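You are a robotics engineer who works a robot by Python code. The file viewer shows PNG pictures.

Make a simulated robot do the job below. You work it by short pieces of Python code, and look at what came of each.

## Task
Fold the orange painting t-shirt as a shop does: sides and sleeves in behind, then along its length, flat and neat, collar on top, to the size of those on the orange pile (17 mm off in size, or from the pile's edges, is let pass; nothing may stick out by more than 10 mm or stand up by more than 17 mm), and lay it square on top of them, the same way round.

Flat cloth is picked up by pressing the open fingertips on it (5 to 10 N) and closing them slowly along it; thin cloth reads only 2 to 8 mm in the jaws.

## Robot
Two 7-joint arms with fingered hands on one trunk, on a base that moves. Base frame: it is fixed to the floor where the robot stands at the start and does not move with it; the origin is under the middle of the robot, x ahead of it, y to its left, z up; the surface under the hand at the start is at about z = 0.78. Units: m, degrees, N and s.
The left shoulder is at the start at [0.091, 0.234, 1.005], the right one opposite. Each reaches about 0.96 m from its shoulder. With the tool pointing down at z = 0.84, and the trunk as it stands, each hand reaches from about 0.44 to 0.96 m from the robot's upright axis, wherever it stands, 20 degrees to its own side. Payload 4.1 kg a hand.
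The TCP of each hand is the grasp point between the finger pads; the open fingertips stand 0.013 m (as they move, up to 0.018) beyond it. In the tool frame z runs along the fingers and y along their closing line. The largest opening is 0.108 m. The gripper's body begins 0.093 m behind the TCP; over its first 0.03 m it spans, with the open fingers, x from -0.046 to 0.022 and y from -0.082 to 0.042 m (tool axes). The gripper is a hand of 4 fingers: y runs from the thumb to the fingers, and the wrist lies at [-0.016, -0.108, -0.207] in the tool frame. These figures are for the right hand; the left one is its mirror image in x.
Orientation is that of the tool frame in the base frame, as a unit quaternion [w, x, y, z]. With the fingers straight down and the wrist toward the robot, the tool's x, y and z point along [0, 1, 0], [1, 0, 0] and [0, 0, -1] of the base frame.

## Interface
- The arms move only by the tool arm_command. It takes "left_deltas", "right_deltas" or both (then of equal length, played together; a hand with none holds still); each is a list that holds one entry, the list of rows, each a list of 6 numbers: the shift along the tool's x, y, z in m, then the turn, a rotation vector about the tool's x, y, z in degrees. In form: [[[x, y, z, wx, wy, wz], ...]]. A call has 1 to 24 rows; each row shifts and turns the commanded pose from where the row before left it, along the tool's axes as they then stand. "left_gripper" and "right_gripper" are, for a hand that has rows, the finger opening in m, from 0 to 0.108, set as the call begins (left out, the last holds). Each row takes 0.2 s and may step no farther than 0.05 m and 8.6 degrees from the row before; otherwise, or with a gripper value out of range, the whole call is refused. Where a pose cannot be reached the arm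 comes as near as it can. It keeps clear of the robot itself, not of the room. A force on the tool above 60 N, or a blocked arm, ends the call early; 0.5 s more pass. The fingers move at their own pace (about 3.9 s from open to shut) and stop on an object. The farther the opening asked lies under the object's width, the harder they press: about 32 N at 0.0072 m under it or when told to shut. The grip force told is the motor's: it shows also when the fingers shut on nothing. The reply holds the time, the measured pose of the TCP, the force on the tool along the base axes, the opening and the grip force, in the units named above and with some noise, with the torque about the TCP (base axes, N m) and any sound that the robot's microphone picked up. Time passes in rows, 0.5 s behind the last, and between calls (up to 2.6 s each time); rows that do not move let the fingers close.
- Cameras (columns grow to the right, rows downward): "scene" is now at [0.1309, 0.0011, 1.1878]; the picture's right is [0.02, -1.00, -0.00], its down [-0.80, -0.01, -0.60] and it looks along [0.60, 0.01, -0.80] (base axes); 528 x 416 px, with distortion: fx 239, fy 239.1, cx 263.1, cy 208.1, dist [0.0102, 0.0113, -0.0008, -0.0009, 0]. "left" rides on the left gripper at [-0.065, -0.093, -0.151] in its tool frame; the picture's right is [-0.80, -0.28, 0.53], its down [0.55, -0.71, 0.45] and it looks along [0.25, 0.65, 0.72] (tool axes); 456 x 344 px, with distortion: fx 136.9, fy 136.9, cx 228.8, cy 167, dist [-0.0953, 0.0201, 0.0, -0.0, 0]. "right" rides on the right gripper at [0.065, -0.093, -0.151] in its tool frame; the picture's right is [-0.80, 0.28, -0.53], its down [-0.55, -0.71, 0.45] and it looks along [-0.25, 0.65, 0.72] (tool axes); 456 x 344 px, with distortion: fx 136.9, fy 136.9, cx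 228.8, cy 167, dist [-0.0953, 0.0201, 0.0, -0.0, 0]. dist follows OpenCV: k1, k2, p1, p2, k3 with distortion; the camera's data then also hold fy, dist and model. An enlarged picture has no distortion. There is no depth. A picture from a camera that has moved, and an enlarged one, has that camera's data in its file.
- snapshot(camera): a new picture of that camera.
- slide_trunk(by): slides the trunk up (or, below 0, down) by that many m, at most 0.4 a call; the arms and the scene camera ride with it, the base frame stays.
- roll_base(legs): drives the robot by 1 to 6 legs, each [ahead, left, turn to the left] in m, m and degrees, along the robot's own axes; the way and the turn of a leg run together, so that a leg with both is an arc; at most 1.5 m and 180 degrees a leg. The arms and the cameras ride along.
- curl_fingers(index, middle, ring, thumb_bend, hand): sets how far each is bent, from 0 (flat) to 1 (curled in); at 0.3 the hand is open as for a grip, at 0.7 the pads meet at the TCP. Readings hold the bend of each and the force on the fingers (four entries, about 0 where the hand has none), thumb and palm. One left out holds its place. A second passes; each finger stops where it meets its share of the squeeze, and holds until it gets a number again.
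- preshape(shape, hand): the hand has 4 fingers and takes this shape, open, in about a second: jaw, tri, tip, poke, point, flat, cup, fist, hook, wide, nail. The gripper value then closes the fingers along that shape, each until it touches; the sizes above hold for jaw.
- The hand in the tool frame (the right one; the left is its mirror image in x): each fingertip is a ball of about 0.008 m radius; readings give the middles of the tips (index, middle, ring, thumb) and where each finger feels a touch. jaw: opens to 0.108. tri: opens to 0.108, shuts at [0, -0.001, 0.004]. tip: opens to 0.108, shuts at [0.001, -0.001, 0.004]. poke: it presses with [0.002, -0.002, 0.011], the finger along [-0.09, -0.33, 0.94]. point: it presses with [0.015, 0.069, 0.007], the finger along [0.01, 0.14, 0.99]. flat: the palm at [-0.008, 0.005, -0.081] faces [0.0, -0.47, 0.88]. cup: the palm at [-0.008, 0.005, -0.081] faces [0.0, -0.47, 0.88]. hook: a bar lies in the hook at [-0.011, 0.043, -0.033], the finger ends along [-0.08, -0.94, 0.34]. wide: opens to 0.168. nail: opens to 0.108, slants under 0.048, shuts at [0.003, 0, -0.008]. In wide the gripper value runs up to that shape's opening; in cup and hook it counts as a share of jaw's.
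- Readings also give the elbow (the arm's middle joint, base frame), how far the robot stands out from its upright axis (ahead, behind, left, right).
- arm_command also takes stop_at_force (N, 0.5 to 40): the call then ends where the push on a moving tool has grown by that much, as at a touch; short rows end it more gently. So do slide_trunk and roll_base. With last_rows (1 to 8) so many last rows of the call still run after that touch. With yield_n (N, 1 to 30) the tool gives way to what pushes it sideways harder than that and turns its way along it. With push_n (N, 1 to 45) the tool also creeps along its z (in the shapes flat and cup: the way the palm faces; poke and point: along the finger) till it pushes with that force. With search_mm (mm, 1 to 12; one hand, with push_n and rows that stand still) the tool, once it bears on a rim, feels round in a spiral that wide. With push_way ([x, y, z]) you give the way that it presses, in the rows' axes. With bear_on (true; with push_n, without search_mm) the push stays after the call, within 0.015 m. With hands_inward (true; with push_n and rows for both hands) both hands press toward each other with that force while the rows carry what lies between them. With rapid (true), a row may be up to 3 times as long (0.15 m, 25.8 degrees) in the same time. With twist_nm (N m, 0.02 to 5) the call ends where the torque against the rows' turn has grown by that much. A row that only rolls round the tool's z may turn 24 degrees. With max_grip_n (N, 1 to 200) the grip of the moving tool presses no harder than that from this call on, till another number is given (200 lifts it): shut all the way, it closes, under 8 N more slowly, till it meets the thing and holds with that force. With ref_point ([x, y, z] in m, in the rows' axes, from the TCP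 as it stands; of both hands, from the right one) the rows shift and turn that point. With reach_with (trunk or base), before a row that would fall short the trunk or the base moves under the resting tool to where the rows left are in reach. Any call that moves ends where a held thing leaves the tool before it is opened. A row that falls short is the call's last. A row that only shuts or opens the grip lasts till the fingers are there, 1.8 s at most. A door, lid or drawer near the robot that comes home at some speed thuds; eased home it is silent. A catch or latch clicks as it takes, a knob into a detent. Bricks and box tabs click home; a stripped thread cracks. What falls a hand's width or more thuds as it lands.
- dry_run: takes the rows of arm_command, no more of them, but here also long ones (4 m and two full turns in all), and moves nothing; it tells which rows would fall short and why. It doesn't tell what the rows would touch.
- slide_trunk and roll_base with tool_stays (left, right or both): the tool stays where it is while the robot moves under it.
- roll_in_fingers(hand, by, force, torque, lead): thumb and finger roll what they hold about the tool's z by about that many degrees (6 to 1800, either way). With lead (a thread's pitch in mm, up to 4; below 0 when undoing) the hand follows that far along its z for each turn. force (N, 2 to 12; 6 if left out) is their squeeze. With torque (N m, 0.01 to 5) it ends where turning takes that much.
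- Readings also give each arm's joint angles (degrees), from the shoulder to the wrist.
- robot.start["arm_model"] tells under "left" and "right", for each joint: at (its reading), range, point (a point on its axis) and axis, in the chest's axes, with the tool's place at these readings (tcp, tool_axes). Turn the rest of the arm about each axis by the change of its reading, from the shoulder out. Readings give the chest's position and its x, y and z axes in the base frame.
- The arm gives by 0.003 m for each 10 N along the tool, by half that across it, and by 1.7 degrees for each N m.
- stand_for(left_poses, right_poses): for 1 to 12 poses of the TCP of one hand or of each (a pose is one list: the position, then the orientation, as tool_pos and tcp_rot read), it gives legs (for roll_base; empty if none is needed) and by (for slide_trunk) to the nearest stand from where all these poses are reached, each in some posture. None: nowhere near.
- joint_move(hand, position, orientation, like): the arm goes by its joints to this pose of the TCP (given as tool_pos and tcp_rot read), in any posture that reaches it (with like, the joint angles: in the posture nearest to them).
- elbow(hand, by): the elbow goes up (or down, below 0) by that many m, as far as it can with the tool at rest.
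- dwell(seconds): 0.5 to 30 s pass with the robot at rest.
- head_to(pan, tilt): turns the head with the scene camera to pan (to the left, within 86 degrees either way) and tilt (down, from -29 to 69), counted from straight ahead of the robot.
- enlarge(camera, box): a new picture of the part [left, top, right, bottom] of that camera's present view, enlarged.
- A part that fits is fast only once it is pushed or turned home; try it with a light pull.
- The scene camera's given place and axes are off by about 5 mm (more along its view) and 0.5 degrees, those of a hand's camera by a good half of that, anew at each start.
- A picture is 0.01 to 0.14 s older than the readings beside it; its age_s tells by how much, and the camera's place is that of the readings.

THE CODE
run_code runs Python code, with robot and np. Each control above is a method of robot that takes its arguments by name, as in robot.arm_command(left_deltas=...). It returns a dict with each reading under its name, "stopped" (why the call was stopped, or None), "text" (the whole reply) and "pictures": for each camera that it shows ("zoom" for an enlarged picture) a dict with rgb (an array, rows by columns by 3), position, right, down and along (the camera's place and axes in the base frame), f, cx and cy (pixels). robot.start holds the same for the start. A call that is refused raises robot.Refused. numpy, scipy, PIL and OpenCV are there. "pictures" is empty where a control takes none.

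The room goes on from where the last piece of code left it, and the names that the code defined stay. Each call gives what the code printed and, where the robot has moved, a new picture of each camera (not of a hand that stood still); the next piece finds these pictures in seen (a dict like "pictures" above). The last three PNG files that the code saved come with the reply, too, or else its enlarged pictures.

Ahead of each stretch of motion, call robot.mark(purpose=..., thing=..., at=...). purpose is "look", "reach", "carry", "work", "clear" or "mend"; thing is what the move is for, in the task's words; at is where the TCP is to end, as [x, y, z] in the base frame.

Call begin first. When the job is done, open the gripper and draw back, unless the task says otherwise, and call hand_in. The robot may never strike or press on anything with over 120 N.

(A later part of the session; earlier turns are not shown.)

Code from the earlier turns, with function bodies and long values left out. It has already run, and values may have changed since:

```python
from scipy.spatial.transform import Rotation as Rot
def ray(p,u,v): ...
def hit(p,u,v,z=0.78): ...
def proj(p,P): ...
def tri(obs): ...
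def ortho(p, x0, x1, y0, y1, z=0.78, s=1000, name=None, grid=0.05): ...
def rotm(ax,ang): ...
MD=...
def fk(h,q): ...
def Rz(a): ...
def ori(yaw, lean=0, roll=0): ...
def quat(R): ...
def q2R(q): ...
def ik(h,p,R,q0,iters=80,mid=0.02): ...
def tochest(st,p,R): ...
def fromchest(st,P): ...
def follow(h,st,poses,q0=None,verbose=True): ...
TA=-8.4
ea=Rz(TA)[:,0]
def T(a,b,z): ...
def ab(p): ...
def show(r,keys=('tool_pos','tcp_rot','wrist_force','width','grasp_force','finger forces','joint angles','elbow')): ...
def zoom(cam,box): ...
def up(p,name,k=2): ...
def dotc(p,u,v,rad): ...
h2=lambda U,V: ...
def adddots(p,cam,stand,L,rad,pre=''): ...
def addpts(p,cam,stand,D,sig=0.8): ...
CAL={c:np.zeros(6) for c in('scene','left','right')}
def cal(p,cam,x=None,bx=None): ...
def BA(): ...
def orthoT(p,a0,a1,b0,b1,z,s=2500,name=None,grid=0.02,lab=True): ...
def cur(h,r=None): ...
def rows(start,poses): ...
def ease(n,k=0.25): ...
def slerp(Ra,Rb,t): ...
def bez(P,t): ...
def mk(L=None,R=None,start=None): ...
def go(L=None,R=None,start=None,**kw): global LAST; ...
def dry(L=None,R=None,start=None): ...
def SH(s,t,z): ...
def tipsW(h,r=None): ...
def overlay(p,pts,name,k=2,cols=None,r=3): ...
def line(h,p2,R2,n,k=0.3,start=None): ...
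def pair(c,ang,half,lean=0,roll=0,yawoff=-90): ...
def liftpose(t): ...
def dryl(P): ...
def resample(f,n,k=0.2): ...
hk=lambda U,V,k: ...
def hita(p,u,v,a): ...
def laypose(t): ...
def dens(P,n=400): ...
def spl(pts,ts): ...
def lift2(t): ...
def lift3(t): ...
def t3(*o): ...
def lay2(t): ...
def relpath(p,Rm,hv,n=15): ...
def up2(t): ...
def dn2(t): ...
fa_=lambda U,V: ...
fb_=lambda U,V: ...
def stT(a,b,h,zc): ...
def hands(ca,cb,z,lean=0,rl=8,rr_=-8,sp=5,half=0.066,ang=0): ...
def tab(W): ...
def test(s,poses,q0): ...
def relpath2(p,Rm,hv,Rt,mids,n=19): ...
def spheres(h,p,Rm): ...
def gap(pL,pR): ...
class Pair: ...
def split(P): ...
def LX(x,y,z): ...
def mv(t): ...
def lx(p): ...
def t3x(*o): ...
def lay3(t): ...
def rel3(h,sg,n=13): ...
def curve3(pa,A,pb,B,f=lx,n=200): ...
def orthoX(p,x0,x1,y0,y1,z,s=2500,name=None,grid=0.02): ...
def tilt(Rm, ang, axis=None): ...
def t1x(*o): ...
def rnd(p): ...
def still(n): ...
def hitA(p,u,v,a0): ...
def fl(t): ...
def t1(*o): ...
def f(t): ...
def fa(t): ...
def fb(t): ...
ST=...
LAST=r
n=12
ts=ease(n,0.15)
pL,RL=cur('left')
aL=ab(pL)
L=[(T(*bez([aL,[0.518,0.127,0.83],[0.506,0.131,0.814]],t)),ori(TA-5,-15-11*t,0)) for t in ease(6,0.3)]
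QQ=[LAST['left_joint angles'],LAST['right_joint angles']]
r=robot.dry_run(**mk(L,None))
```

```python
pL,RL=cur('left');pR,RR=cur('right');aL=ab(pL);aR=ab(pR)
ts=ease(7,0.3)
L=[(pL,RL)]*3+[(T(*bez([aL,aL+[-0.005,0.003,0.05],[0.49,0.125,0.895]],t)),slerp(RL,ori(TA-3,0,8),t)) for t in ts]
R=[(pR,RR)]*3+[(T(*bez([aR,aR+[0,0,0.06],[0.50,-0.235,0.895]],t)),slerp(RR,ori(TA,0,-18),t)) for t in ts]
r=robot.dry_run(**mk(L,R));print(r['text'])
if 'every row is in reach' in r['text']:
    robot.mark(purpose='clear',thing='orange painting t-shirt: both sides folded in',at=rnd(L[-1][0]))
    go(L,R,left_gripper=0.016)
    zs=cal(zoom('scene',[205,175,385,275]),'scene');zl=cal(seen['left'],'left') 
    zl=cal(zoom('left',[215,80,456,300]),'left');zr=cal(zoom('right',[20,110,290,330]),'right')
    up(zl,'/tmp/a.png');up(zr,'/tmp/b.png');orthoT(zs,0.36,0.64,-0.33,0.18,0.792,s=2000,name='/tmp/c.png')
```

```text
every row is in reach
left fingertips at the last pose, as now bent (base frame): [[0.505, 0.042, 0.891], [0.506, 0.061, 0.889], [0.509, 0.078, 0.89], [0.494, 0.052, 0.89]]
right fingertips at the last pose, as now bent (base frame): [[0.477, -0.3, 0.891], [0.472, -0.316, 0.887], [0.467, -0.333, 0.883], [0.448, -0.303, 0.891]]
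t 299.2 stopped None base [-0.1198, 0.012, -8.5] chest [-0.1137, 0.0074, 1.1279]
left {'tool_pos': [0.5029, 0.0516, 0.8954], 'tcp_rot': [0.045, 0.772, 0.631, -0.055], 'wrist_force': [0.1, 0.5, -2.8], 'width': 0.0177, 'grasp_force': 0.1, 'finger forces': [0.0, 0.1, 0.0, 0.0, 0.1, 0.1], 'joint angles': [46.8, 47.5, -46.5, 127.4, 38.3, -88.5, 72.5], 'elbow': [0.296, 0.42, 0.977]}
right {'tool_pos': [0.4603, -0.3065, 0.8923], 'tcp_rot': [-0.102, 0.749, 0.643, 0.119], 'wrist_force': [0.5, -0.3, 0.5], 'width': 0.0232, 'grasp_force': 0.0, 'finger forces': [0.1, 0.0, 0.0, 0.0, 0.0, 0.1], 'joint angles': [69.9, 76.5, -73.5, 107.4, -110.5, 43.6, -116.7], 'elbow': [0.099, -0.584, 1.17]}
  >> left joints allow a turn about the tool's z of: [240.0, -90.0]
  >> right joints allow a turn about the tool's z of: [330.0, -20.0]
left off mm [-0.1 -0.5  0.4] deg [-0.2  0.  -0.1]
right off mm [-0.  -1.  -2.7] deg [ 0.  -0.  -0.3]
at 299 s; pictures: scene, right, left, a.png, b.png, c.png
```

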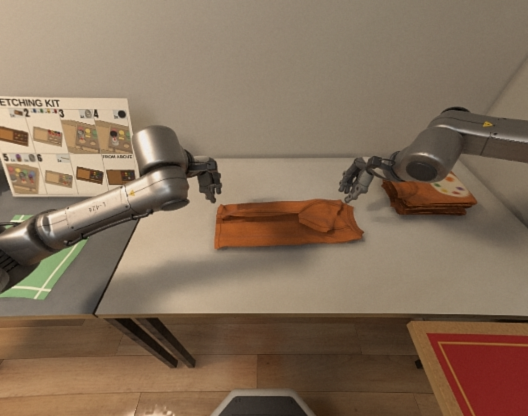

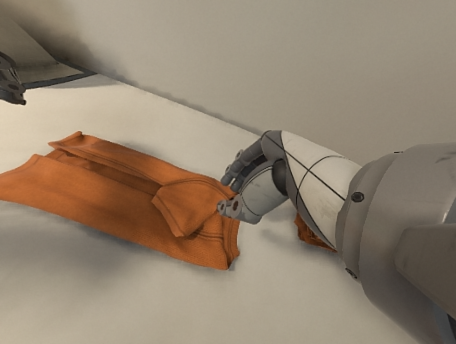

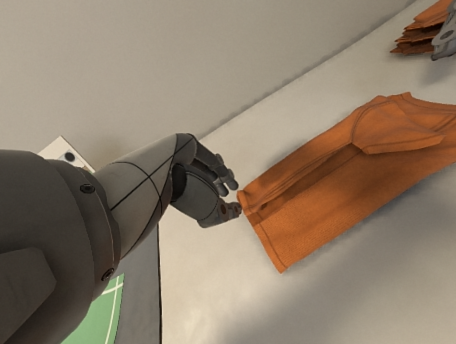

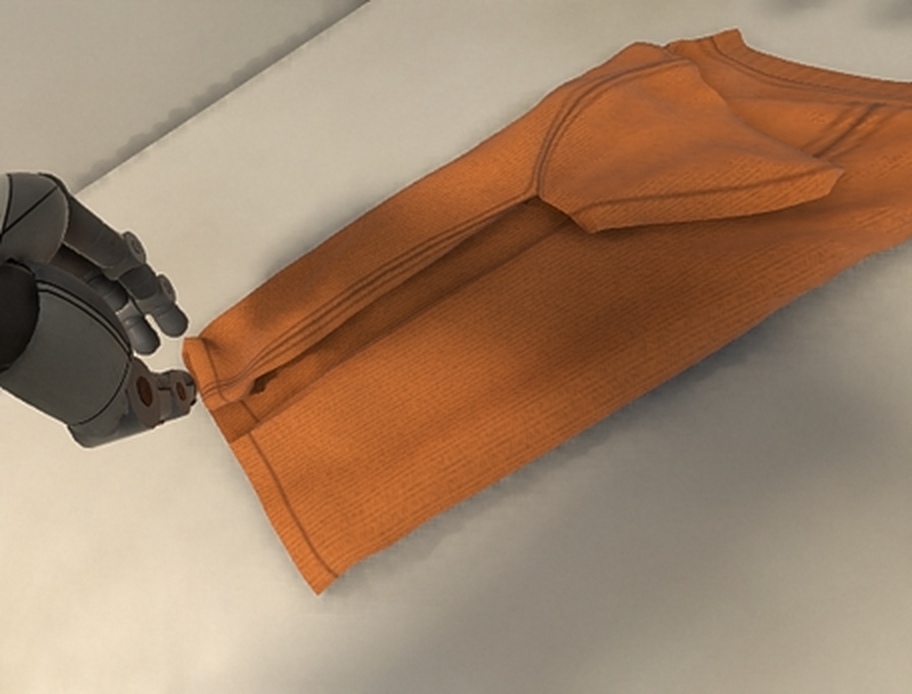

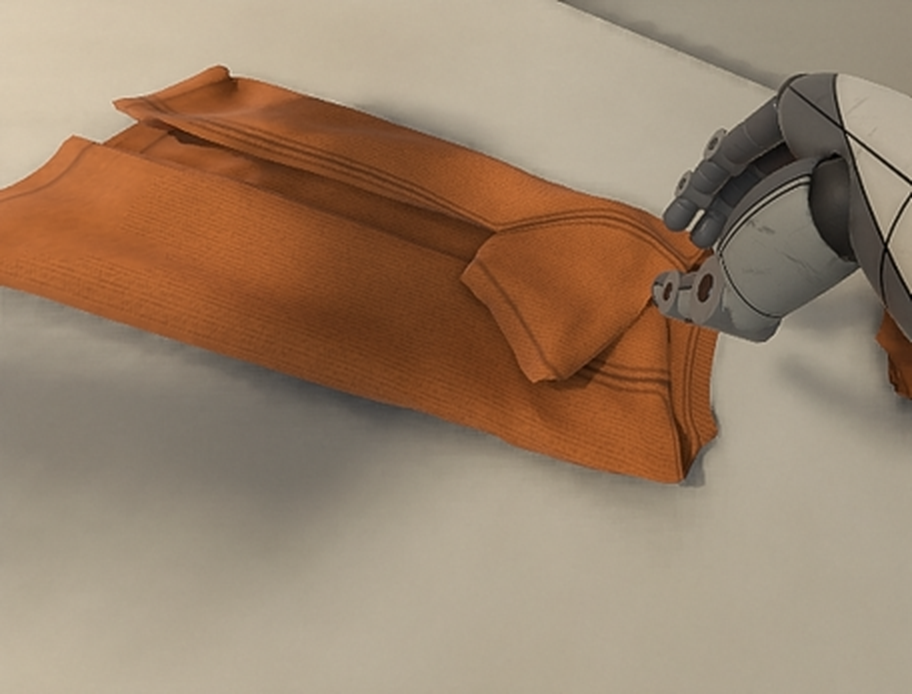

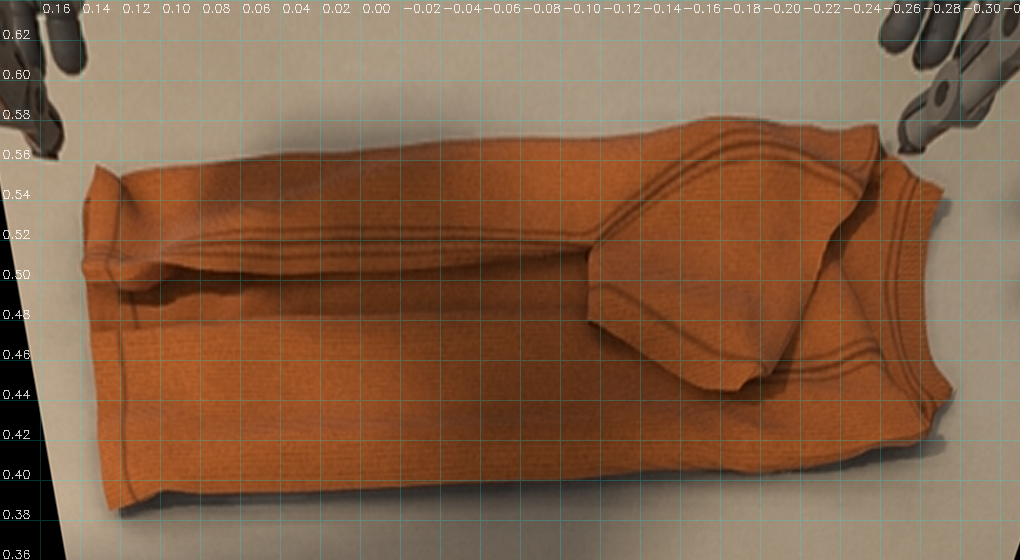

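```python
zs=cal(zoom('scene',[205,175,385,275]),'scene');up(zs,'/tmp/c.png')
```

```text
at 299 s; pictures: c.png
```

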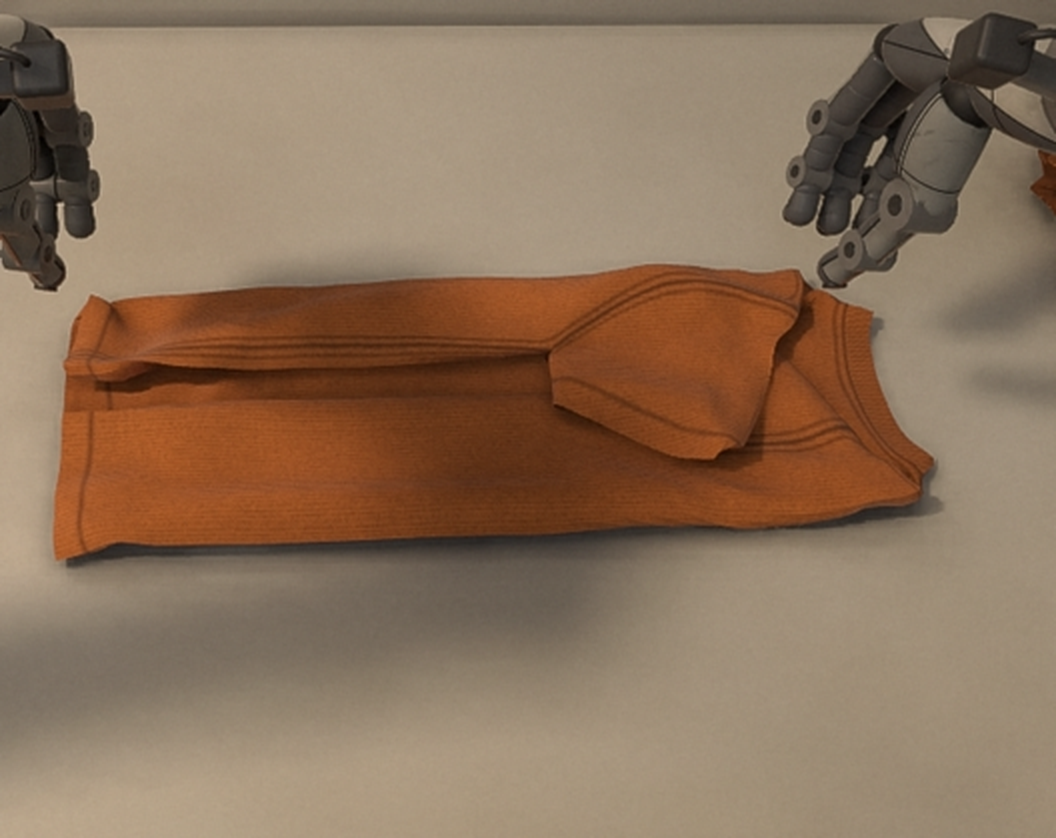

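```python
for n,o in [('A collar',((zs,872,312),(zl,737,30))),('B collar',((zs,934,461),(zr,717,433))),('B shoulder',((zs,920,497),(zr,681,484))),('B hem',((zs,56,560),(zl,318,594))),('Bflap hem',((zs,63,412),(zl,231,443),(zr,75,137))),('A hem',((zs,92,295),(zl,184,338),(zr,222,66))),('A armpit',((zs,550,353),(zl,537,195),(zr,497,233))),('A tip',((zs,716,458),(zl,833,194),(zr,533,383)))]:
    print(n,t3(*o))
def rollb(Rm,ang): return Rot.from_rotvec(-np.radians(ang)*ea).as_matrix()@Rm   # ang>0: top toward +b
def seqR(psi,pre):
    R0_=ori(TA+psi,0,pre)
    return [(T(0.60,-0.66,1.02),R0_),(T(0.60,-0.665,0.97),R0_),(T(0.60,-0.655,0.975),rollb(R0_,30)),(T(0.60,-0.635,0.975),rollb(R0_,60)),(T(0.60,-0.60,0.96),rollb(R0_,90)),(T(0.60,-0.545,0.91),rollb(R0_,110))]
def seqL(): return [(T(0.60,-0.46,0.99),ori(TA,0,8)),(T(0.60,-0.455,0.855),ori(TA,0,8))]
def margin(h,q): r_=MD[h]['rng'];return float(np.min(np.minimum(q-r_[:,0],r_[:,1]-q)))
qR=np.array(LAST['right_joint angles']);qL=np.array(LAST['left_joint angles'])
qRm=np.array([60,50,-60,105,50,-60,60.])
for st in [(-0.05,-0.15,-15),(-0.02,-0.12,-25),(0.02,-0.10,-35),(0.05,-0.08,-45)]:
  for zc in (1.13,1.22):
    s=stT(*st,zc)
    for nm,q0 in(('now',qR),('flip',qRm)):
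        o=follow('right',s,seqR(0,-15),q0,False)
        print(st,zc,nm,'err',[round(e,3) for q,e,W in o],'marg',[int(margin('right',q)) for q,e,W in o],'elb b',min(tab(W[3])[1] for q,e,W in o),'z',min(tab(W[3])[2] for q,e,W in o),'last q',o[-1][0].round())
    o=follow('left',s,seqL(),qL,False);print('    left',[round(e,3) for q,e,W in o],o[-1][0].round(),tab(o[-1][2][3]))
```

```text
A collar (array([ 0.5472, -0.2925,  0.789 ]), array([0.3, 0.3]))
B collar (array([ 0.4537, -0.3028,  0.7793]), array([0.1, 0.1]))
B shoulder (array([ 0.4221, -0.284 ,  0.792 ]), array([0.7, 0.7]))
B hem (array([0.388 , 0.1258, 0.7876]), array([0.6, 0.6]))
Bflap hem (array([0.4701, 0.1327, 0.7951]), array([1.5, 1.4, 0.7]))
A hem (array([0.5534, 0.1304, 0.7954]), array([0.3, 1.2, 0.9]))
A armpit (array([ 0.5135, -0.1159,  0.7944]), array([1.1, 0.9, 1.2]))
A tip (array([ 0.4381, -0.187 ,  0.8012]), array([0.2, 1.1, 1. ]))
(-0.05, -0.15, -15) 1.13 now err [np.float64(0.06), np.float64(0.07), np.float64(0.0), np.float64(0.0), np.float64(0.0), np.float64(0.0)] marg [2, 2, 9, 32, 16, 6] elb b -0.73 z 1.1 last q [ 106.    9. -140.   77. -131.   93. -126.]
(-0.05, -0.15, -15) 1.13 flip err [np.float64(0.0), np.float64(0.0), np.float64(0.0), np.float64(0.0), np.float64(0.0), np.float64(0.0)] marg [50, 53, 44, 29, 12, 30] elb b -0.74 z 0.85 last q [ 38.  12. -43.  76. -59. -85.  -7.]
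    left [np.float64(0.0), np.float64(0.0)] [ 76.  14. -76.  82.  39. -85. 104.] [ 0.45 -0.07  1.05]
(-0.05, -0.15, -15) 1.22 now err [np.float64(0.072), np.float64(0.09), np.float64(0.0), np.float64(0.0), np.float64(0.0), np.float64(0.0)] marg [2, 2, 16, 31, 14, 6] elb b -0.73 z 1.14 last q [  94.    5. -141.   66. -136.   93. -125.]
(-0.05, -0.15, -15) 1.22 flip err [np.float64(0.0), np.float64(0.0), np.float64(0.0), np.float64(0.0), np.float64(0.0), np.float64(0.0)] marg [56, 58, 46, 30, 22, 32] elb b -0.74 z 0.92 last q [ 34.   9. -44.  63. -65. -81.   6.]
    left [np.float64(0.0), np.float64(0.0)] [ 63.   7. -70.  73.  24. -81.  97.] [ 0.41 -0.08  1.05]
(-0.02, -0.12, -25) 1.13 now err [np.float64(0.096), np.float64(0.108), np.float64(0.0), np.float64(0.0), np.float64(0.0), np.float64(0.0)] marg [2, 2, 2, 29, 18, 8] elb b -0.69 z 1.1 last q [ 107.    2. -138.   74. -134.   90. -127.]
(-0.02, -0.12, -25) 1.13 flip err [np.float64(0.0), np.float64(0.0), np.float64(0.0), np.float64(0.0), np.float64(0.0), np.float64(0.0)] marg [48, 50, 47, 32, 18, 31] elb b -0.7 z 0.86 last q [ 41.   8. -49.  73. -57. -82.  -5.]
    left [np.float64(0.0), np.float64(0.0)] [ 74.  23. -76.  93.  39. -91. 112.] [ 0.51 -0.07  1.06]
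(-0.02, -0.12, -25) 1.22 now err [np.float64(0.111), np.float64(0.131), np.float64(0.0), np.float64(0.0), np.float64(0.0), np.float64(0.0)] marg [2, 2, 8, 33, 15, 7] elb b -0.69 z 1.14 last q [  95.   -2. -139.   63. -140.   91. -127.]
(-0.02, -0.12, -25) 1.22 flip err [np.float64(0.0), np.float64(0.0), np.float64(0.0), np.float64(0.0), np.float64(0.0), np.float64(0.0)] marg [54, 55, 51, 34, 28, 28] elb b -0.7 z 0.93 last q [ 38.   6. -51.  61. -63. -78.   8.]
    left [np.float64(0.0), np.float64(0.0)] [ 58.  15. -67.  84.  21. -90. 102.] [ 0.47 -0.07  1.04]
(0.02, -0.1, -35) 1.13 now err [np.float64(0.128), np.float64(0.14), np.float64(0.024), np.float64(0.0), np.float64(0.0), np.float64(0.0)] marg [2, 2, 2, 28, 20, 11] elb b -0.66 z 1.1 last q [ 110.   -4. -136.   74. -137.   89. -127.]
(0.02, -0.1, -35) 1.13 flip err [np.float64(0.0), np.float64(0.0), np.float64(0.0), np.float64(0.0), np.float64(0.0), np.float64(0.0)] marg [46, 48, 48, 35, 21, 27] elb b -0.68 z 0.86 last q [ 43.   4. -55.  73. -56. -80.  -4.]
    left [np.float64(0.0), np.float64(0.0)] [ 72.  33. -78. 105.  41. -97. 123.] [ 0.59 -0.08  1.07]
(0.02, -0.1, -35) 1.22 now err [np.float64(0.144), np.float64(0.166), np.float64(0.001), np.float64(0.0), np.float64(0.0), np.float64(0.0)] marg [2, 2, 2, 32, 17, 9] elb b -0.66 z 1.14 last q [  97.   -9. -138.   63. -143.   90. -127.]
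(0.02, -0.1, -35) 1.22 flip err [np.float64(0.0), np.float64(0.0), np.float64(0.0), np.float64(0.0), np.float64(0.0), np.float64(0.0)] marg [51, 53, 52, 36, 31, 24] elb b -0.67 z 0.93 last q [ 39.   2. -58.  60. -62. -76.   9.]
    left [np.float64(0.0), np.float64(0.0)] [ 53.  23. -65.  96.  20. -98. 109.] [ 0.53 -0.07  1.02]
(0.05, -0.08, -45) 1.13 now err [np.float64(0.185), np.float64(0.2), np.float64(0.071), np.float64(0.0), np.float64(0.0), np.float64(0.0)] marg [2, 2, 2, 24, 22, 12] elb b -0.63 z 1.12 last q [ 112.  -11. -133.   71. -140.   86. -128.]
(0.05, -0.08, -45) 1.13 flip err [np.float64(0.0), np.float64(0.0), np.float64(0.0), np.float64(0.0), np.float64(0.0), np.float64(0.0)] marg [43, 45, 50, 39, 27, 22] elb b -0.64 z 0.87 last q [ 47.  -0. -62.  70. -53. -77.  -2.]
    left [np.float64(0.0), np.float64(0.0)] [  71.   43.  -79.  114.   44. -101.  132.] [ 0.64 -0.1   1.08]
(0.05, -0.08, -45) 1.22 now err [np.float64(0.203), np.float64(0.234), np.float64(0.055), np.float64(0.0), np.float64(0.0), np.float64(0.0)] marg [2, 2, 2, 32, 19, 8] elb b -0.63 z 1.16 last q [  98.  -15. -136.   60. -147.   87. -129.]
(0.05, -0.08, -45) 1.22 flip err [np.float64(0.0), np.float64(0.0), np.float64(0.0), np.float64(0.0), np.float64(0.0), np.float64(0.0)] marg [49, 47, 52, 41, 31, 20] elb b -0.63 z 0.94 last q [ 42.  -3. -65.  57. -60. -73.  11.]
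    left [np.float64(0.0), np.float64(0.0)] [  49.   32.  -65.  105.   22. -104.  118.] [ 0.59 -0.08  1.03]
at 299 s; pictures: none, as the robot has not moved
```

```python
ST=(LAST['robot x, y, heading'][0],LAST['robot x, y, heading'][1],LAST['robot x, y, heading'][2],LAST['chest position'][2])
PSI=8
Rp=ori(TA+3+PSI,-3,-15)
hov=(T(0.492,-0.205,0.90),Rp)
o=follow('right',ST,[hov,(T(0.492,-0.205,0.80),Rp)],qRm,True);qh=o[0][0]
for t in np.linspace(0,1,11):
    q=qR+(qh-qR)*t;tc,Rt,pts,_=fk('right',q);Wp=fromchest(ST,np.array([tc]))[0];Rw=Rz(ST[2])@Rt
    sp=spheres('right',Wp,Rw)
    print(round(t,1),tab(Wp),'low',round(min(c[2]-r_ for c,r_ in sp),3),'cam',tab(sp[0][0]),'elb',tab(fromchest(ST,pts)[3]),'gap',round(float(gap(cur('left'),(Wp,Rw))),2))
def clearPile(p,Rm,h='right',top=0.853):
    out=[]
    for c,r_ in spheres(h,p,Rm):
        x=ab(c);d=np.linalg.norm([max(0.512-x[0],0,x[0]-0.69),max(-0.635-x[1],0,x[1]+0.42),max(0,x[2]-top)])-r_
        out.append(round(min(d,x[2]-0.78-r_),3))
    return out
for psi in(0,8,15):
    for tot in(100,110,120):
        Rm=rollb(ori(TA+psi,-3,-15),tot);print(psi,tot,clearPile(T(0.601,-0.545,0.91),Rm))
```

```text
r [ 0.46 -0.27  0.9 ] err 0.000 [ 47.  68. -53. 127.  49. -58.  68.] elb [ 0.09 -0.58  1.06] wr [ 0.34 -0.35  1.09]
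r [ 0.46 -0.27  0.8 ] err 0.000 [ 36.  60. -52. 121.  37. -54.  64.] elb [ 0.07 -0.56  0.99] wr [ 0.34 -0.35  0.99]
0.0 [ 0.5  -0.23  0.9 ] low 0.87 cam [ 0.4  -0.22  1.07] elb [ 0.18 -0.56  1.17] gap 0.26
0.1 [ 0.47 -0.15  0.95] low 0.912 cam [ 0.41 -0.21  1.12] elb [ 0.18 -0.56  1.16] gap 0.22
0.2 [ 0.46 -0.1   1.02] low 0.976 cam [ 0.43 -0.23  1.16] elb [ 0.18 -0.56  1.15] gap 0.15
0.3 [ 0.48 -0.08  1.09] low 1.022 cam [ 0.45 -0.26  1.16] elb [ 0.18 -0.56  1.14] gap 0.13
0.4 [ 0.51 -0.1   1.13] low 1.061 cam [ 0.46 -0.28  1.14] elb [ 0.18 -0.56  1.13] gap 0.16
0.5 [ 0.54 -0.13  1.15] low 1.077 cam [ 0.46 -0.29  1.1 ] elb [ 0.18 -0.56  1.12] gap 0.19
0.6 [ 0.57 -0.16  1.12] low 1.042 cam [ 0.43 -0.28  1.06] elb [ 0.18 -0.56  1.11] gap 0.22
0.7 [ 0.58 -0.19  1.08] low 1.024 cam [ 0.41 -0.26  1.05] elb [ 0.18 -0.56  1.1 ] gap 0.25
0.8 [ 0.57 -0.21  1.02] low 0.993 cam [ 0.38 -0.24  1.05] elb [ 0.18 -0.56  1.09] gap 0.26
0.9 [ 0.54 -0.21  0.96] low 0.93 cam [ 0.38 -0.21  1.06] elb [ 0.17 -0.56  1.08] gap 0.26
1.0 [ 0.49 -0.2   0.9 ] low 0.875 cam [ 0.38 -0.2   1.06] elb [ 0.17 -0.56  1.06] gap 0.25
0 100 [np.float64(0.011), np.float64(0.03), np.float64(0.033), np.float64(0.029), np.float64(0.037), np.float64(0.048), np.float64(0.067)]
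0 110 [np.float64(0.001), np.float64(0.01), np.float64(0.031), np.float64(0.019), np.float64(0.018), np.float64(0.025), np.float64(0.045)]
0 120 [np.float64(-0.009), np.float64(-0.001), np.float64(0.029), np.float64(0.008), np.float64(-0.001), np.float64(0.001), np.float64(0.027)]
8 100 [np.float64(0.019), np.float64(0.042), np.float64(0.033), np.float64(0.029), np.float64(0.041), np.float64(0.059), np.float64(0.078)]
8 110 [np.float64(0.006), np.float64(0.019), np.float64(0.031), np.float64(0.019), np.float64(0.022), np.float64(0.035), np.float64(0.056)]
8 120 [np.float64(-0.004), np.float64(0.004), np.float64(0.029), np.float64(0.008), np.float64(0.003), np.float64(0.012), np.float64(0.036)]
15 100 [np.float64(0.028), np.float64(0.052), np.float64(0.033), np.float64(0.029), np.float64(0.045), np.float64(0.068), np.float64(0.089)]
15 110 [np.float64(0.01), np.float64(0.029), np.float64(0.031), np.float64(0.019), np.float64(0.025), np.float64(0.044), np.float64(0.066)]
15 120 [np.float64(0.001), np.float64(0.01), np.float64(0.029), np.float64(0.008), np.float64(0.006), np.float64(0.02), np.float64(0.045)]
at 299 s; pictures: none, as the robot has not moved
```

```python
show(LAST)
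S0=robot.snapshot(camera='scene')['pictures']['scene']
up(S0,'s0.png',2)
Z=zoom('scene',[130,100,420,300]);up(Z,'z0.png',2)
orthoT(cal(Z,'scene'),0.33,0.75,-0.40,0.22,0.785,1800,'o0.png')
print(CAL)
```

```text
t 299.2 stopped None base [-0.1198, 0.012, -8.5] chest [-0.1137, 0.0074, 1.1279]
left {'tool_pos': [0.5029, 0.0516, 0.8954], 'tcp_rot': [0.045, 0.772, 0.631, -0.055], 'wrist_force': [0.1, 0.5, -2.8], 'width': 0.0177, 'grasp_force': 0.1, 'finger forces': [0.0, 0.1, 0.0, 0.0, 0.1, 0.1], 'joint angles': [46.8, 47.5, -46.5, 127.4, 38.3, -88.5, 72.5], 'elbow': [0.296, 0.42, 0.977]}
right {'tool_pos': [0.4603, -0.3065, 0.8923], 'tcp_rot': [-0.102, 0.749, 0.643, 0.119], 'wrist_force': [0.5, -0.3, 0.5], 'width': 0.0232, 'grasp_force': 0.0, 'finger forces': [0.1, 0.0, 0.0, 0.0, 0.0, 0.1], 'joint angles': [69.9, 76.5, -73.5, 107.4, -110.5, 43.6, -116.7], 'elbow': [0.099, -0.584, 1.17]}
  >> left joints allow a turn about the tool's z of: [240.0, -90.0]
  >> right joints allow a turn about the tool's z of: [330.0, -20.0]
{'scene': array([ 0.0046, -0.0013, -0.003 , -0.0027, -0.0094, -0.0004]), 'left': array([-0.0007, -0.0003,  0.0005,  0.0043,  0.002 , -0.0012]), 'right': array([-0.0009,  0.0008, -0.0011, -0.0019,  0.0003,  0.0003])}
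at 299 s; pictures: s0.png, z0.png, o0.png
```

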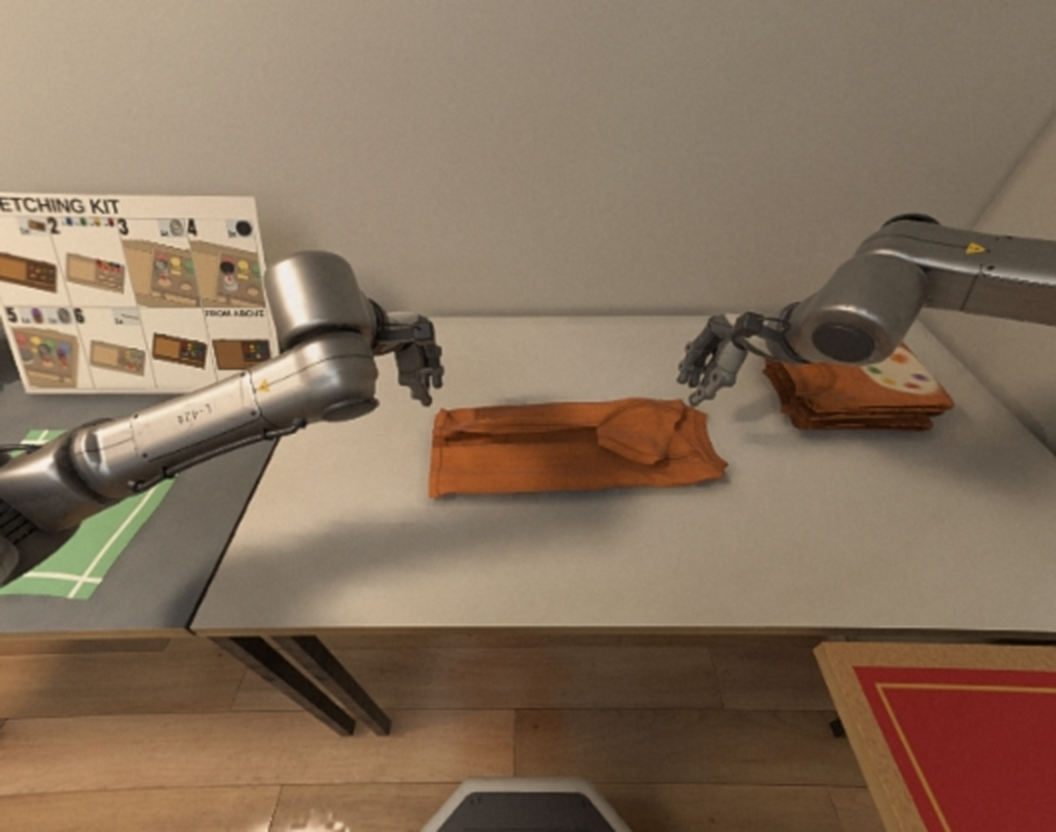

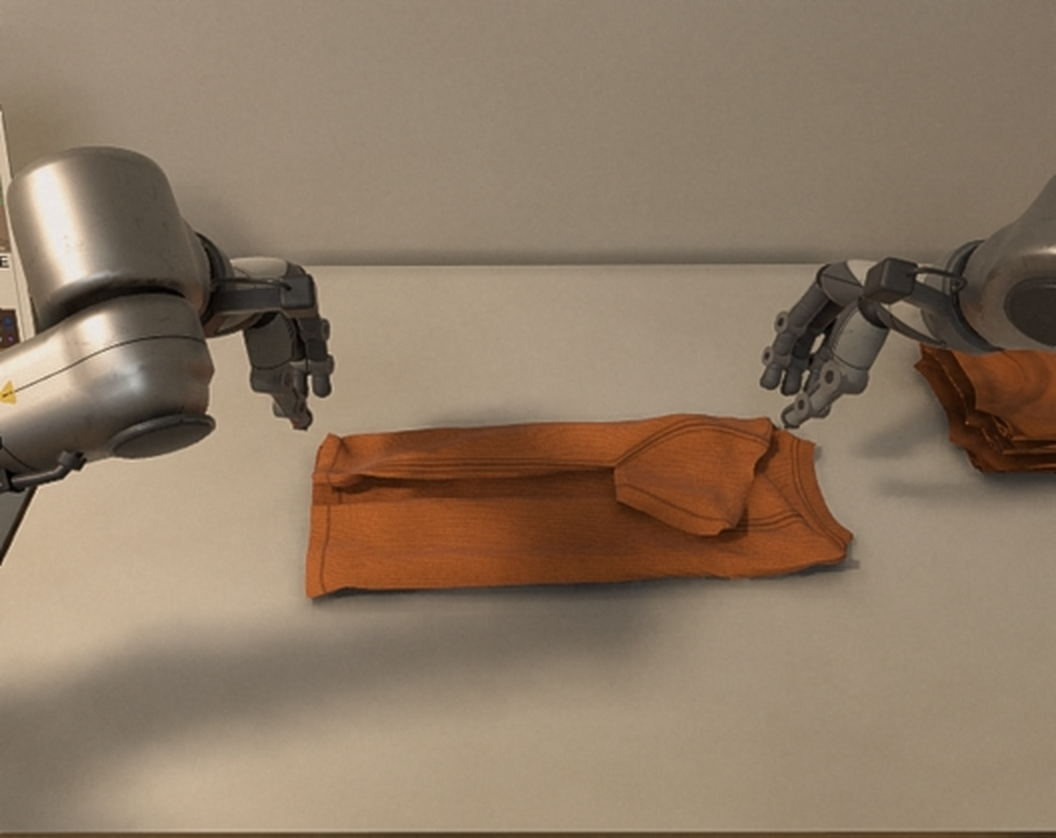

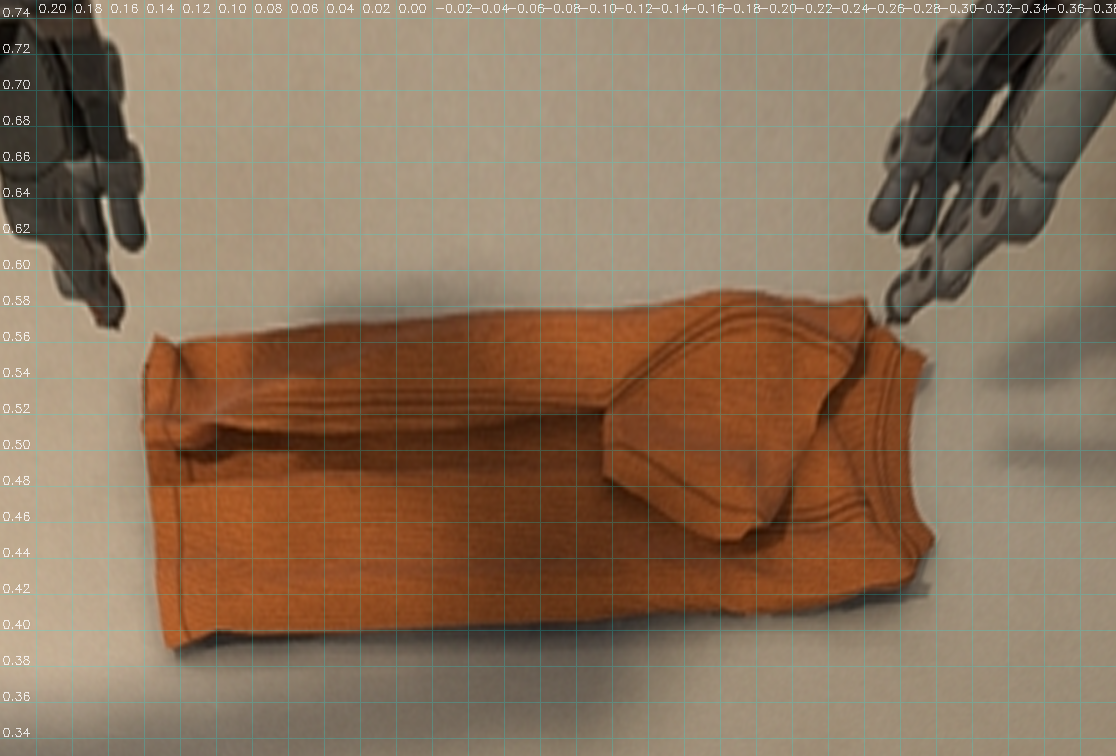

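```python
print(PSI, np.round(qh,1), ab(hov[0]).round(3))
print(np.round(Rp,3)); print(np.round(ori(TA+3+PSI,-3,-15),3))
print(robot.start['arm_model']['right'].keys() if isinstance(robot.start['arm_model']['right'],dict) else robot.start['arm_model']['right'])
print(MD['right']['rng'])
for cam in('left','right'):
    p=robot.snapshot(camera=cam)['pictures'][cam];up(p,cam+'.png',2);globals()['H'+cam]=p
print([k for k in LAST.keys()])
```

```text
8 [ 47.4  68.2 -52.6 127.3  49.3 -58.1  67.7] [ 0.492 -0.205  0.9  ]
[[-0.057  0.998  0.039]
 [ 0.964  0.045  0.261]
 [ 0.258  0.052 -0.965]]
[[-0.057  0.998  0.039]
 [ 0.964  0.045  0.261]
 [ 0.258  0.052 -0.965]]
dict_keys(['at', 'range', 'point', 'axis', 'slides', 'tcp', 'tool_axes'])
[[ -66.  170.]
 [ -23.  147.]
 [-147.  147.]
 [   2.  144.]
 [-164.  164.]
 [-115.  115.]
 [-172.  172.]]
['stopped', 'text', 'time', 'left_tool_pos', 'left_tcp_rot', 'left_wrist_force', 'left_wrist_torque', 'left_width', 'left_grasp_force', 'left_shape', 'left_bend', 'left_finger forces', 'left_fingertips', 'left_joint angles', 'left_elbow', 'right_tool_pos', 'right_tcp_rot', 'right_wrist_force', 'right_wrist_torque', 'right_width', 'right_grasp_force', 'right_shape', 'right_bend', 'right_finger forces', 'right_fingertips', 'right_joint angles', 'right_elbow', "left joints allow a turn about the tool's z of", "right joints allow a turn about the tool's z of", 'trunk travel left (down, up)', 'robot x, y, heading', 'stands out', 'chest position', 'chest axes', 'head pan, tilt', 'pictures']
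at 299 s; pictures: left.png, right.png
```

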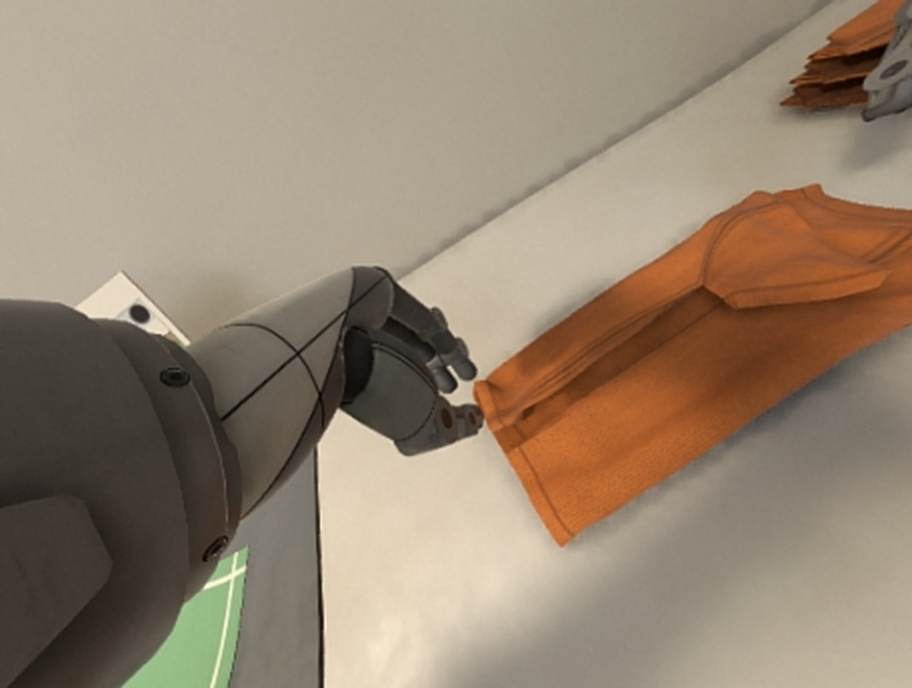

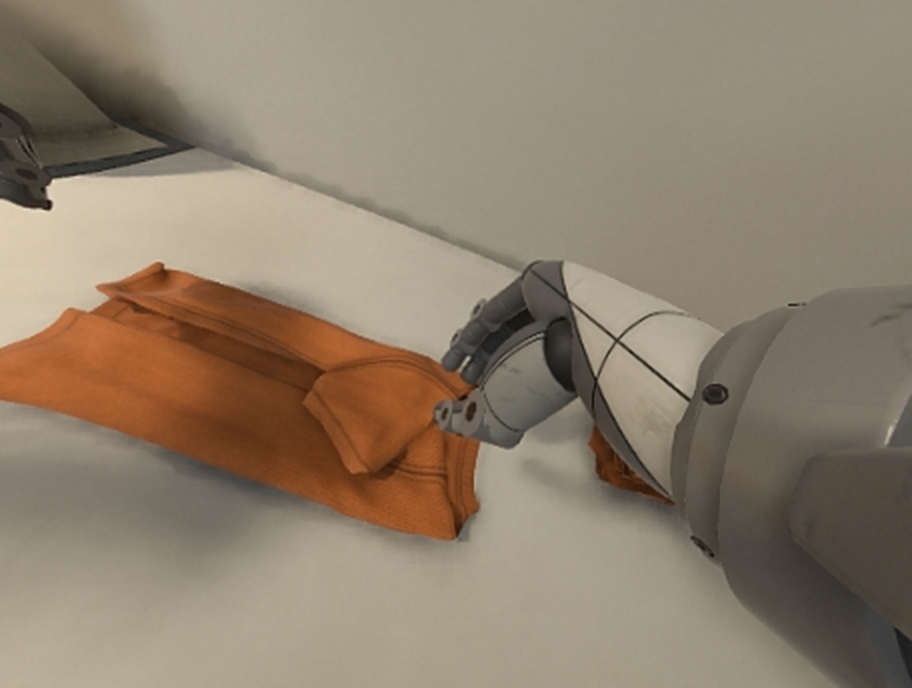

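```python
def R2q(Rm):
    x,y,z,w=Rot.from_matrix(Rm).as_quat();return [float(w),float(x),float(y),float(z)]
robot.mark(purpose='reach',thing='orange painting t-shirt, at the folded sleeves below the collar',at=rnd(hov[0]))
r=robot.joint_move(hand='right',position=[float(v) for v in hov[0]],orientation=R2q(Rp),like=[float(v) for v in qh]);LAST=r;show(r)
print(ab(cur('right')[0]),ab(cur('left')[0]))
```

```text
t 302.9 stopped None base [-0.1198, 0.012, -8.5] chest [-0.1139, 0.0076, 1.1289]
left {'tool_pos': [0.5029, 0.0518, 0.8952], 'tcp_rot': [0.046, 0.772, 0.631, -0.055], 'wrist_force': [0.6, 0.7, 0.5], 'width': 0.0177, 'grasp_force': 0.0, 'finger forces': [0.0, 0.0, 0.0, 0.0, 0.1, 0.1], 'joint angles': [46.8, 47.5, -46.8, 127.3, 38.1, -88.3, 72.6], 'elbow': [0.296, 0.42, 0.978]}
right {'tool_pos': [0.4569, -0.2748, 0.8999], 'tcp_rot': [-0.078, 0.682, 0.719, 0.11], 'wrist_force': [-0.3, -0.5, 0.5], 'width': 0.0232, 'grasp_force': 0.0, 'finger forces': [0.0, 0.0, 0.0, 0.1, 0.0, 0.1], 'joint angles': [46.2, 67.3, -51.0, 127.6, 48.6, -59.3, 67.5], 'elbow': [0.088, -0.58, 1.056]}
[ 0.4921 -0.2051  0.8999] [0.4899 0.1247 0.8952]
at 303 s; pictures: scene, right
```

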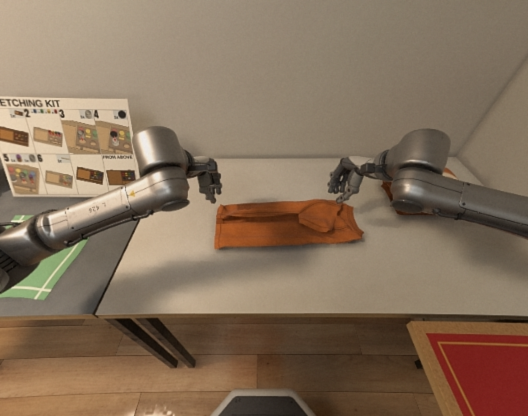

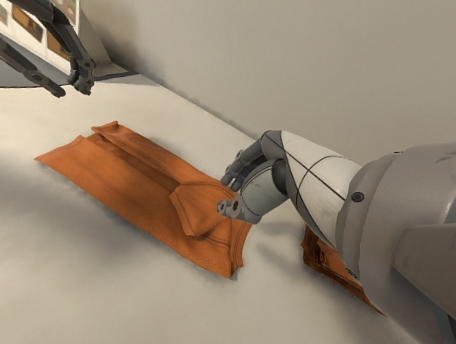

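```python
print(np.round(LAST['right_fingertips'],4));print(np.round(LAST['left_fingertips'],4))
HR=seen['right']
ZRr=zoom('right',[130,130,300,290]);up(ZRr,'zr.png',2)
ZS=zoom('scene',[290,180,380,260]);up(ZS,'zs.png',2)
orthoT(cal(ZRr,'right'),0.38,0.62,-0.32,-0.06,0.79,3500,'or.png')
```

```text
[[ 0.008   0.0172  0.0037]
 [-0.0102  0.0183  0.0043]
 [-0.0268  0.0195 -0.0001]
 [-0.0005 -0.0195  0.0034]]
[[-0.0094  0.015   0.0044]
 [ 0.0088  0.0159  0.0041]
 [ 0.0274  0.0158  0.0001]
 [-0.0003 -0.0164  0.003 ]]
at 303 s; pictures: zr.png, zs.png, or.png
```

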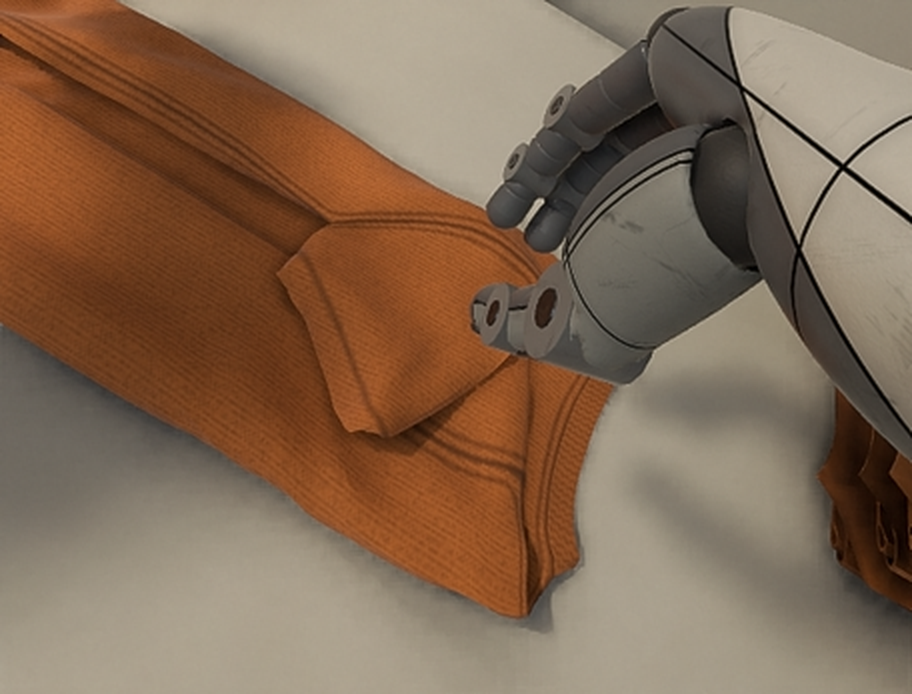

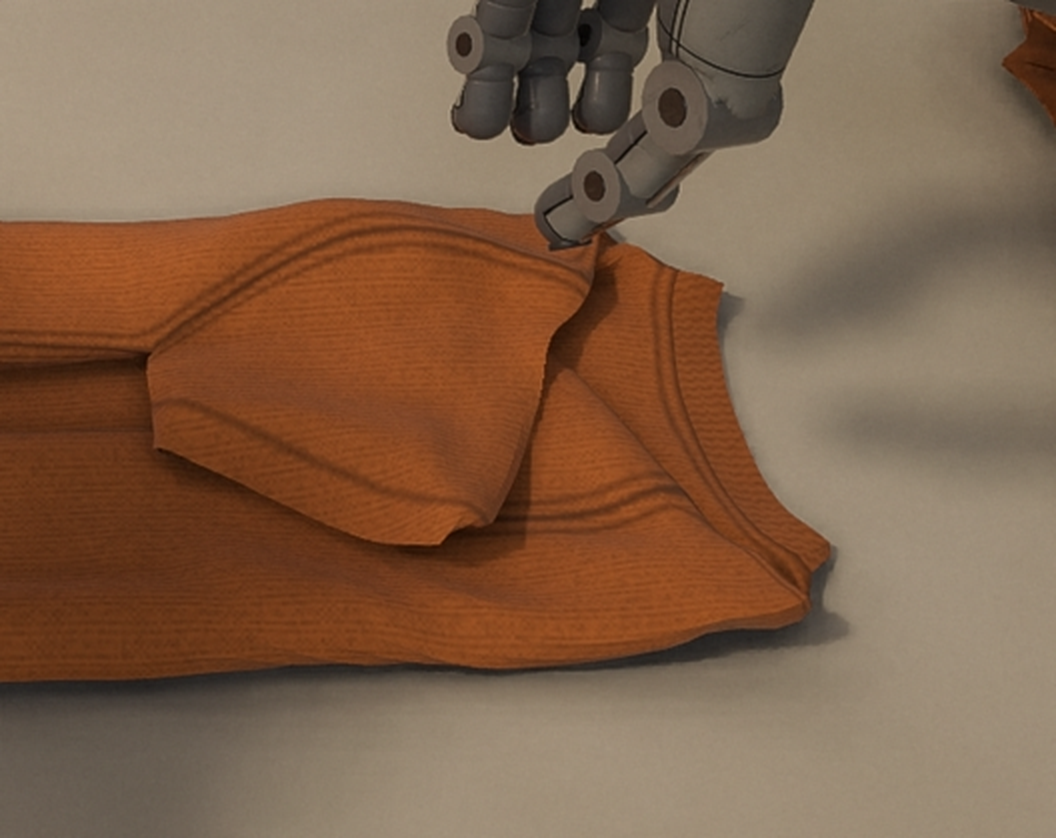

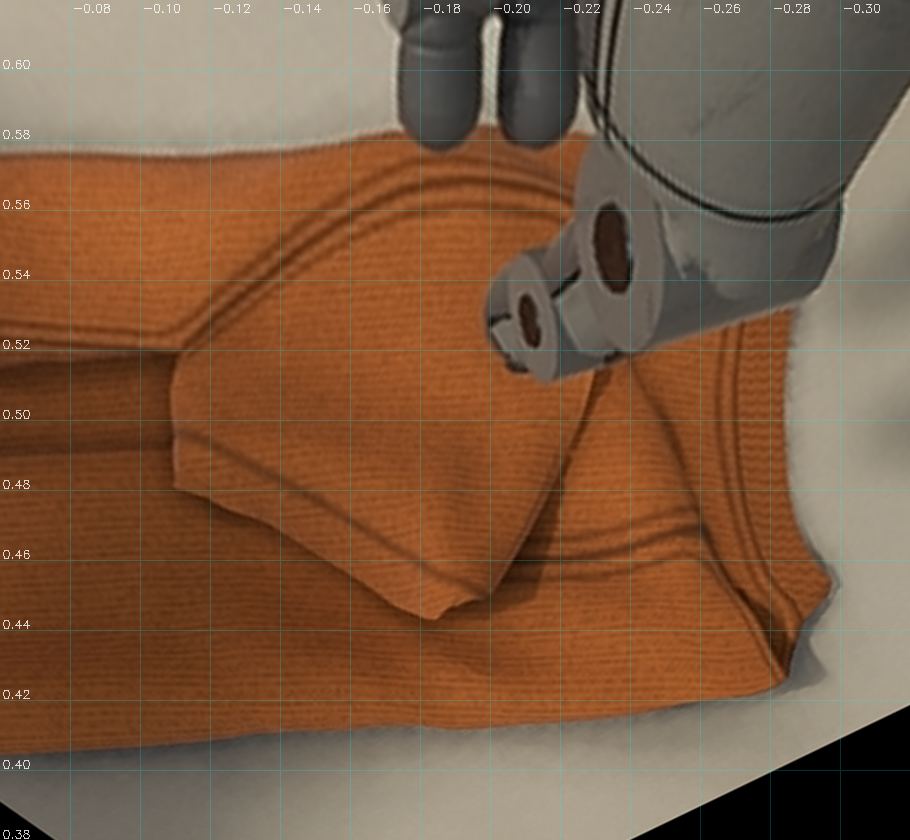

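```python
RL=ori(TA+3,0,6)
pL=T(0.485,0.095,0.803);pR=T(0.493,-0.202,0.807)
robot.mark(purpose='reach',thing='orange painting t-shirt, at the hem and at the sleeves',at=rnd(pR))
n=9
L=[(bez([cur('left')[0],T(0.485,0.095,0.86),pL],t),slerp(cur('left')[1],RL,min(1,t*1.5))) for t in ease(n,0.35)]
R=[(bez([cur('right')[0],T(0.493,-0.202,0.86),pR],t),Rp) for t in ease(n,0.35)]
r=go(L,R,left_gripper=0.046,right_gripper=0.044)
print(np.round([ab(x) for x in tipsW('left')],4));print(np.round([ab(x) for x in tipsW('right')],4))
up(zoom('left',[170,130,310,260]),'zl.png',2);up(zoom('right',[160,130,300,260]),'zr.png',2);up(zoom('scene',[195,170,385,270]),'zs.png',2)
```

```text
t 305.0 stopped None base [-0.1198, 0.012, -8.5] chest [-0.114, 0.0074, 1.1281]
left {'tool_pos': [0.4938, 0.0233, 0.8024], 'tcp_rot': [0.035, 0.739, 0.671, -0.039], 'wrist_force': [0.0, -0.2, 2.1], 'width': 0.0458, 'grasp_force': 0.1, 'finger forces': [0.1, 0.1, 0.0, 0.0, 0.0, 0.1], 'joint angles': [42.5, 40.0, -56.8, 121.1, 23.1, -88.2, 79.5], 'elbow': [0.284, 0.386, 0.926]}
right {'tool_pos': [0.4583, -0.2722, 0.8076], 'tcp_rot': [-0.077, 0.682, 0.719, 0.108], 'wrist_force': [-1.1, -0.3, -0.3], 'width': 0.0429, 'grasp_force': 0.1, 'finger forces': [0.0, 0.0, 0.0, 0.1, 0.0, 0.0], 'joint angles': [37.9, 61.2, -54.3, 121.8, 37.1, -54.0, 66.4], 'elbow': [0.078, -0.565, 0.996]}
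  >> left joints allow a turn about the tool's z of: [250.0, -80.0]
  >> right joints allow a turn about the tool's z of: [110.0, -40.0]
left off mm [ 0.1  0.2 -0.6] deg [-0.   0.  -0.1]
right off mm [ 0.1 -0.3  0.6] deg [-0.   0.1  0. ]
[[0.516  0.0874 0.7988]
 [0.5145 0.1062 0.7978]
 [0.5149 0.1239 0.7991]
 [0.4544 0.0962 0.7995]]
[[ 0.5197 -0.1881  0.8077]
 [ 0.5241 -0.2047  0.802 ]
 [ 0.5282 -0.222   0.8021]
 [ 0.4639 -0.209   0.8028]]
at 305 s; pictures: scene, right, left, zl.png, zr.png, zs.png
```

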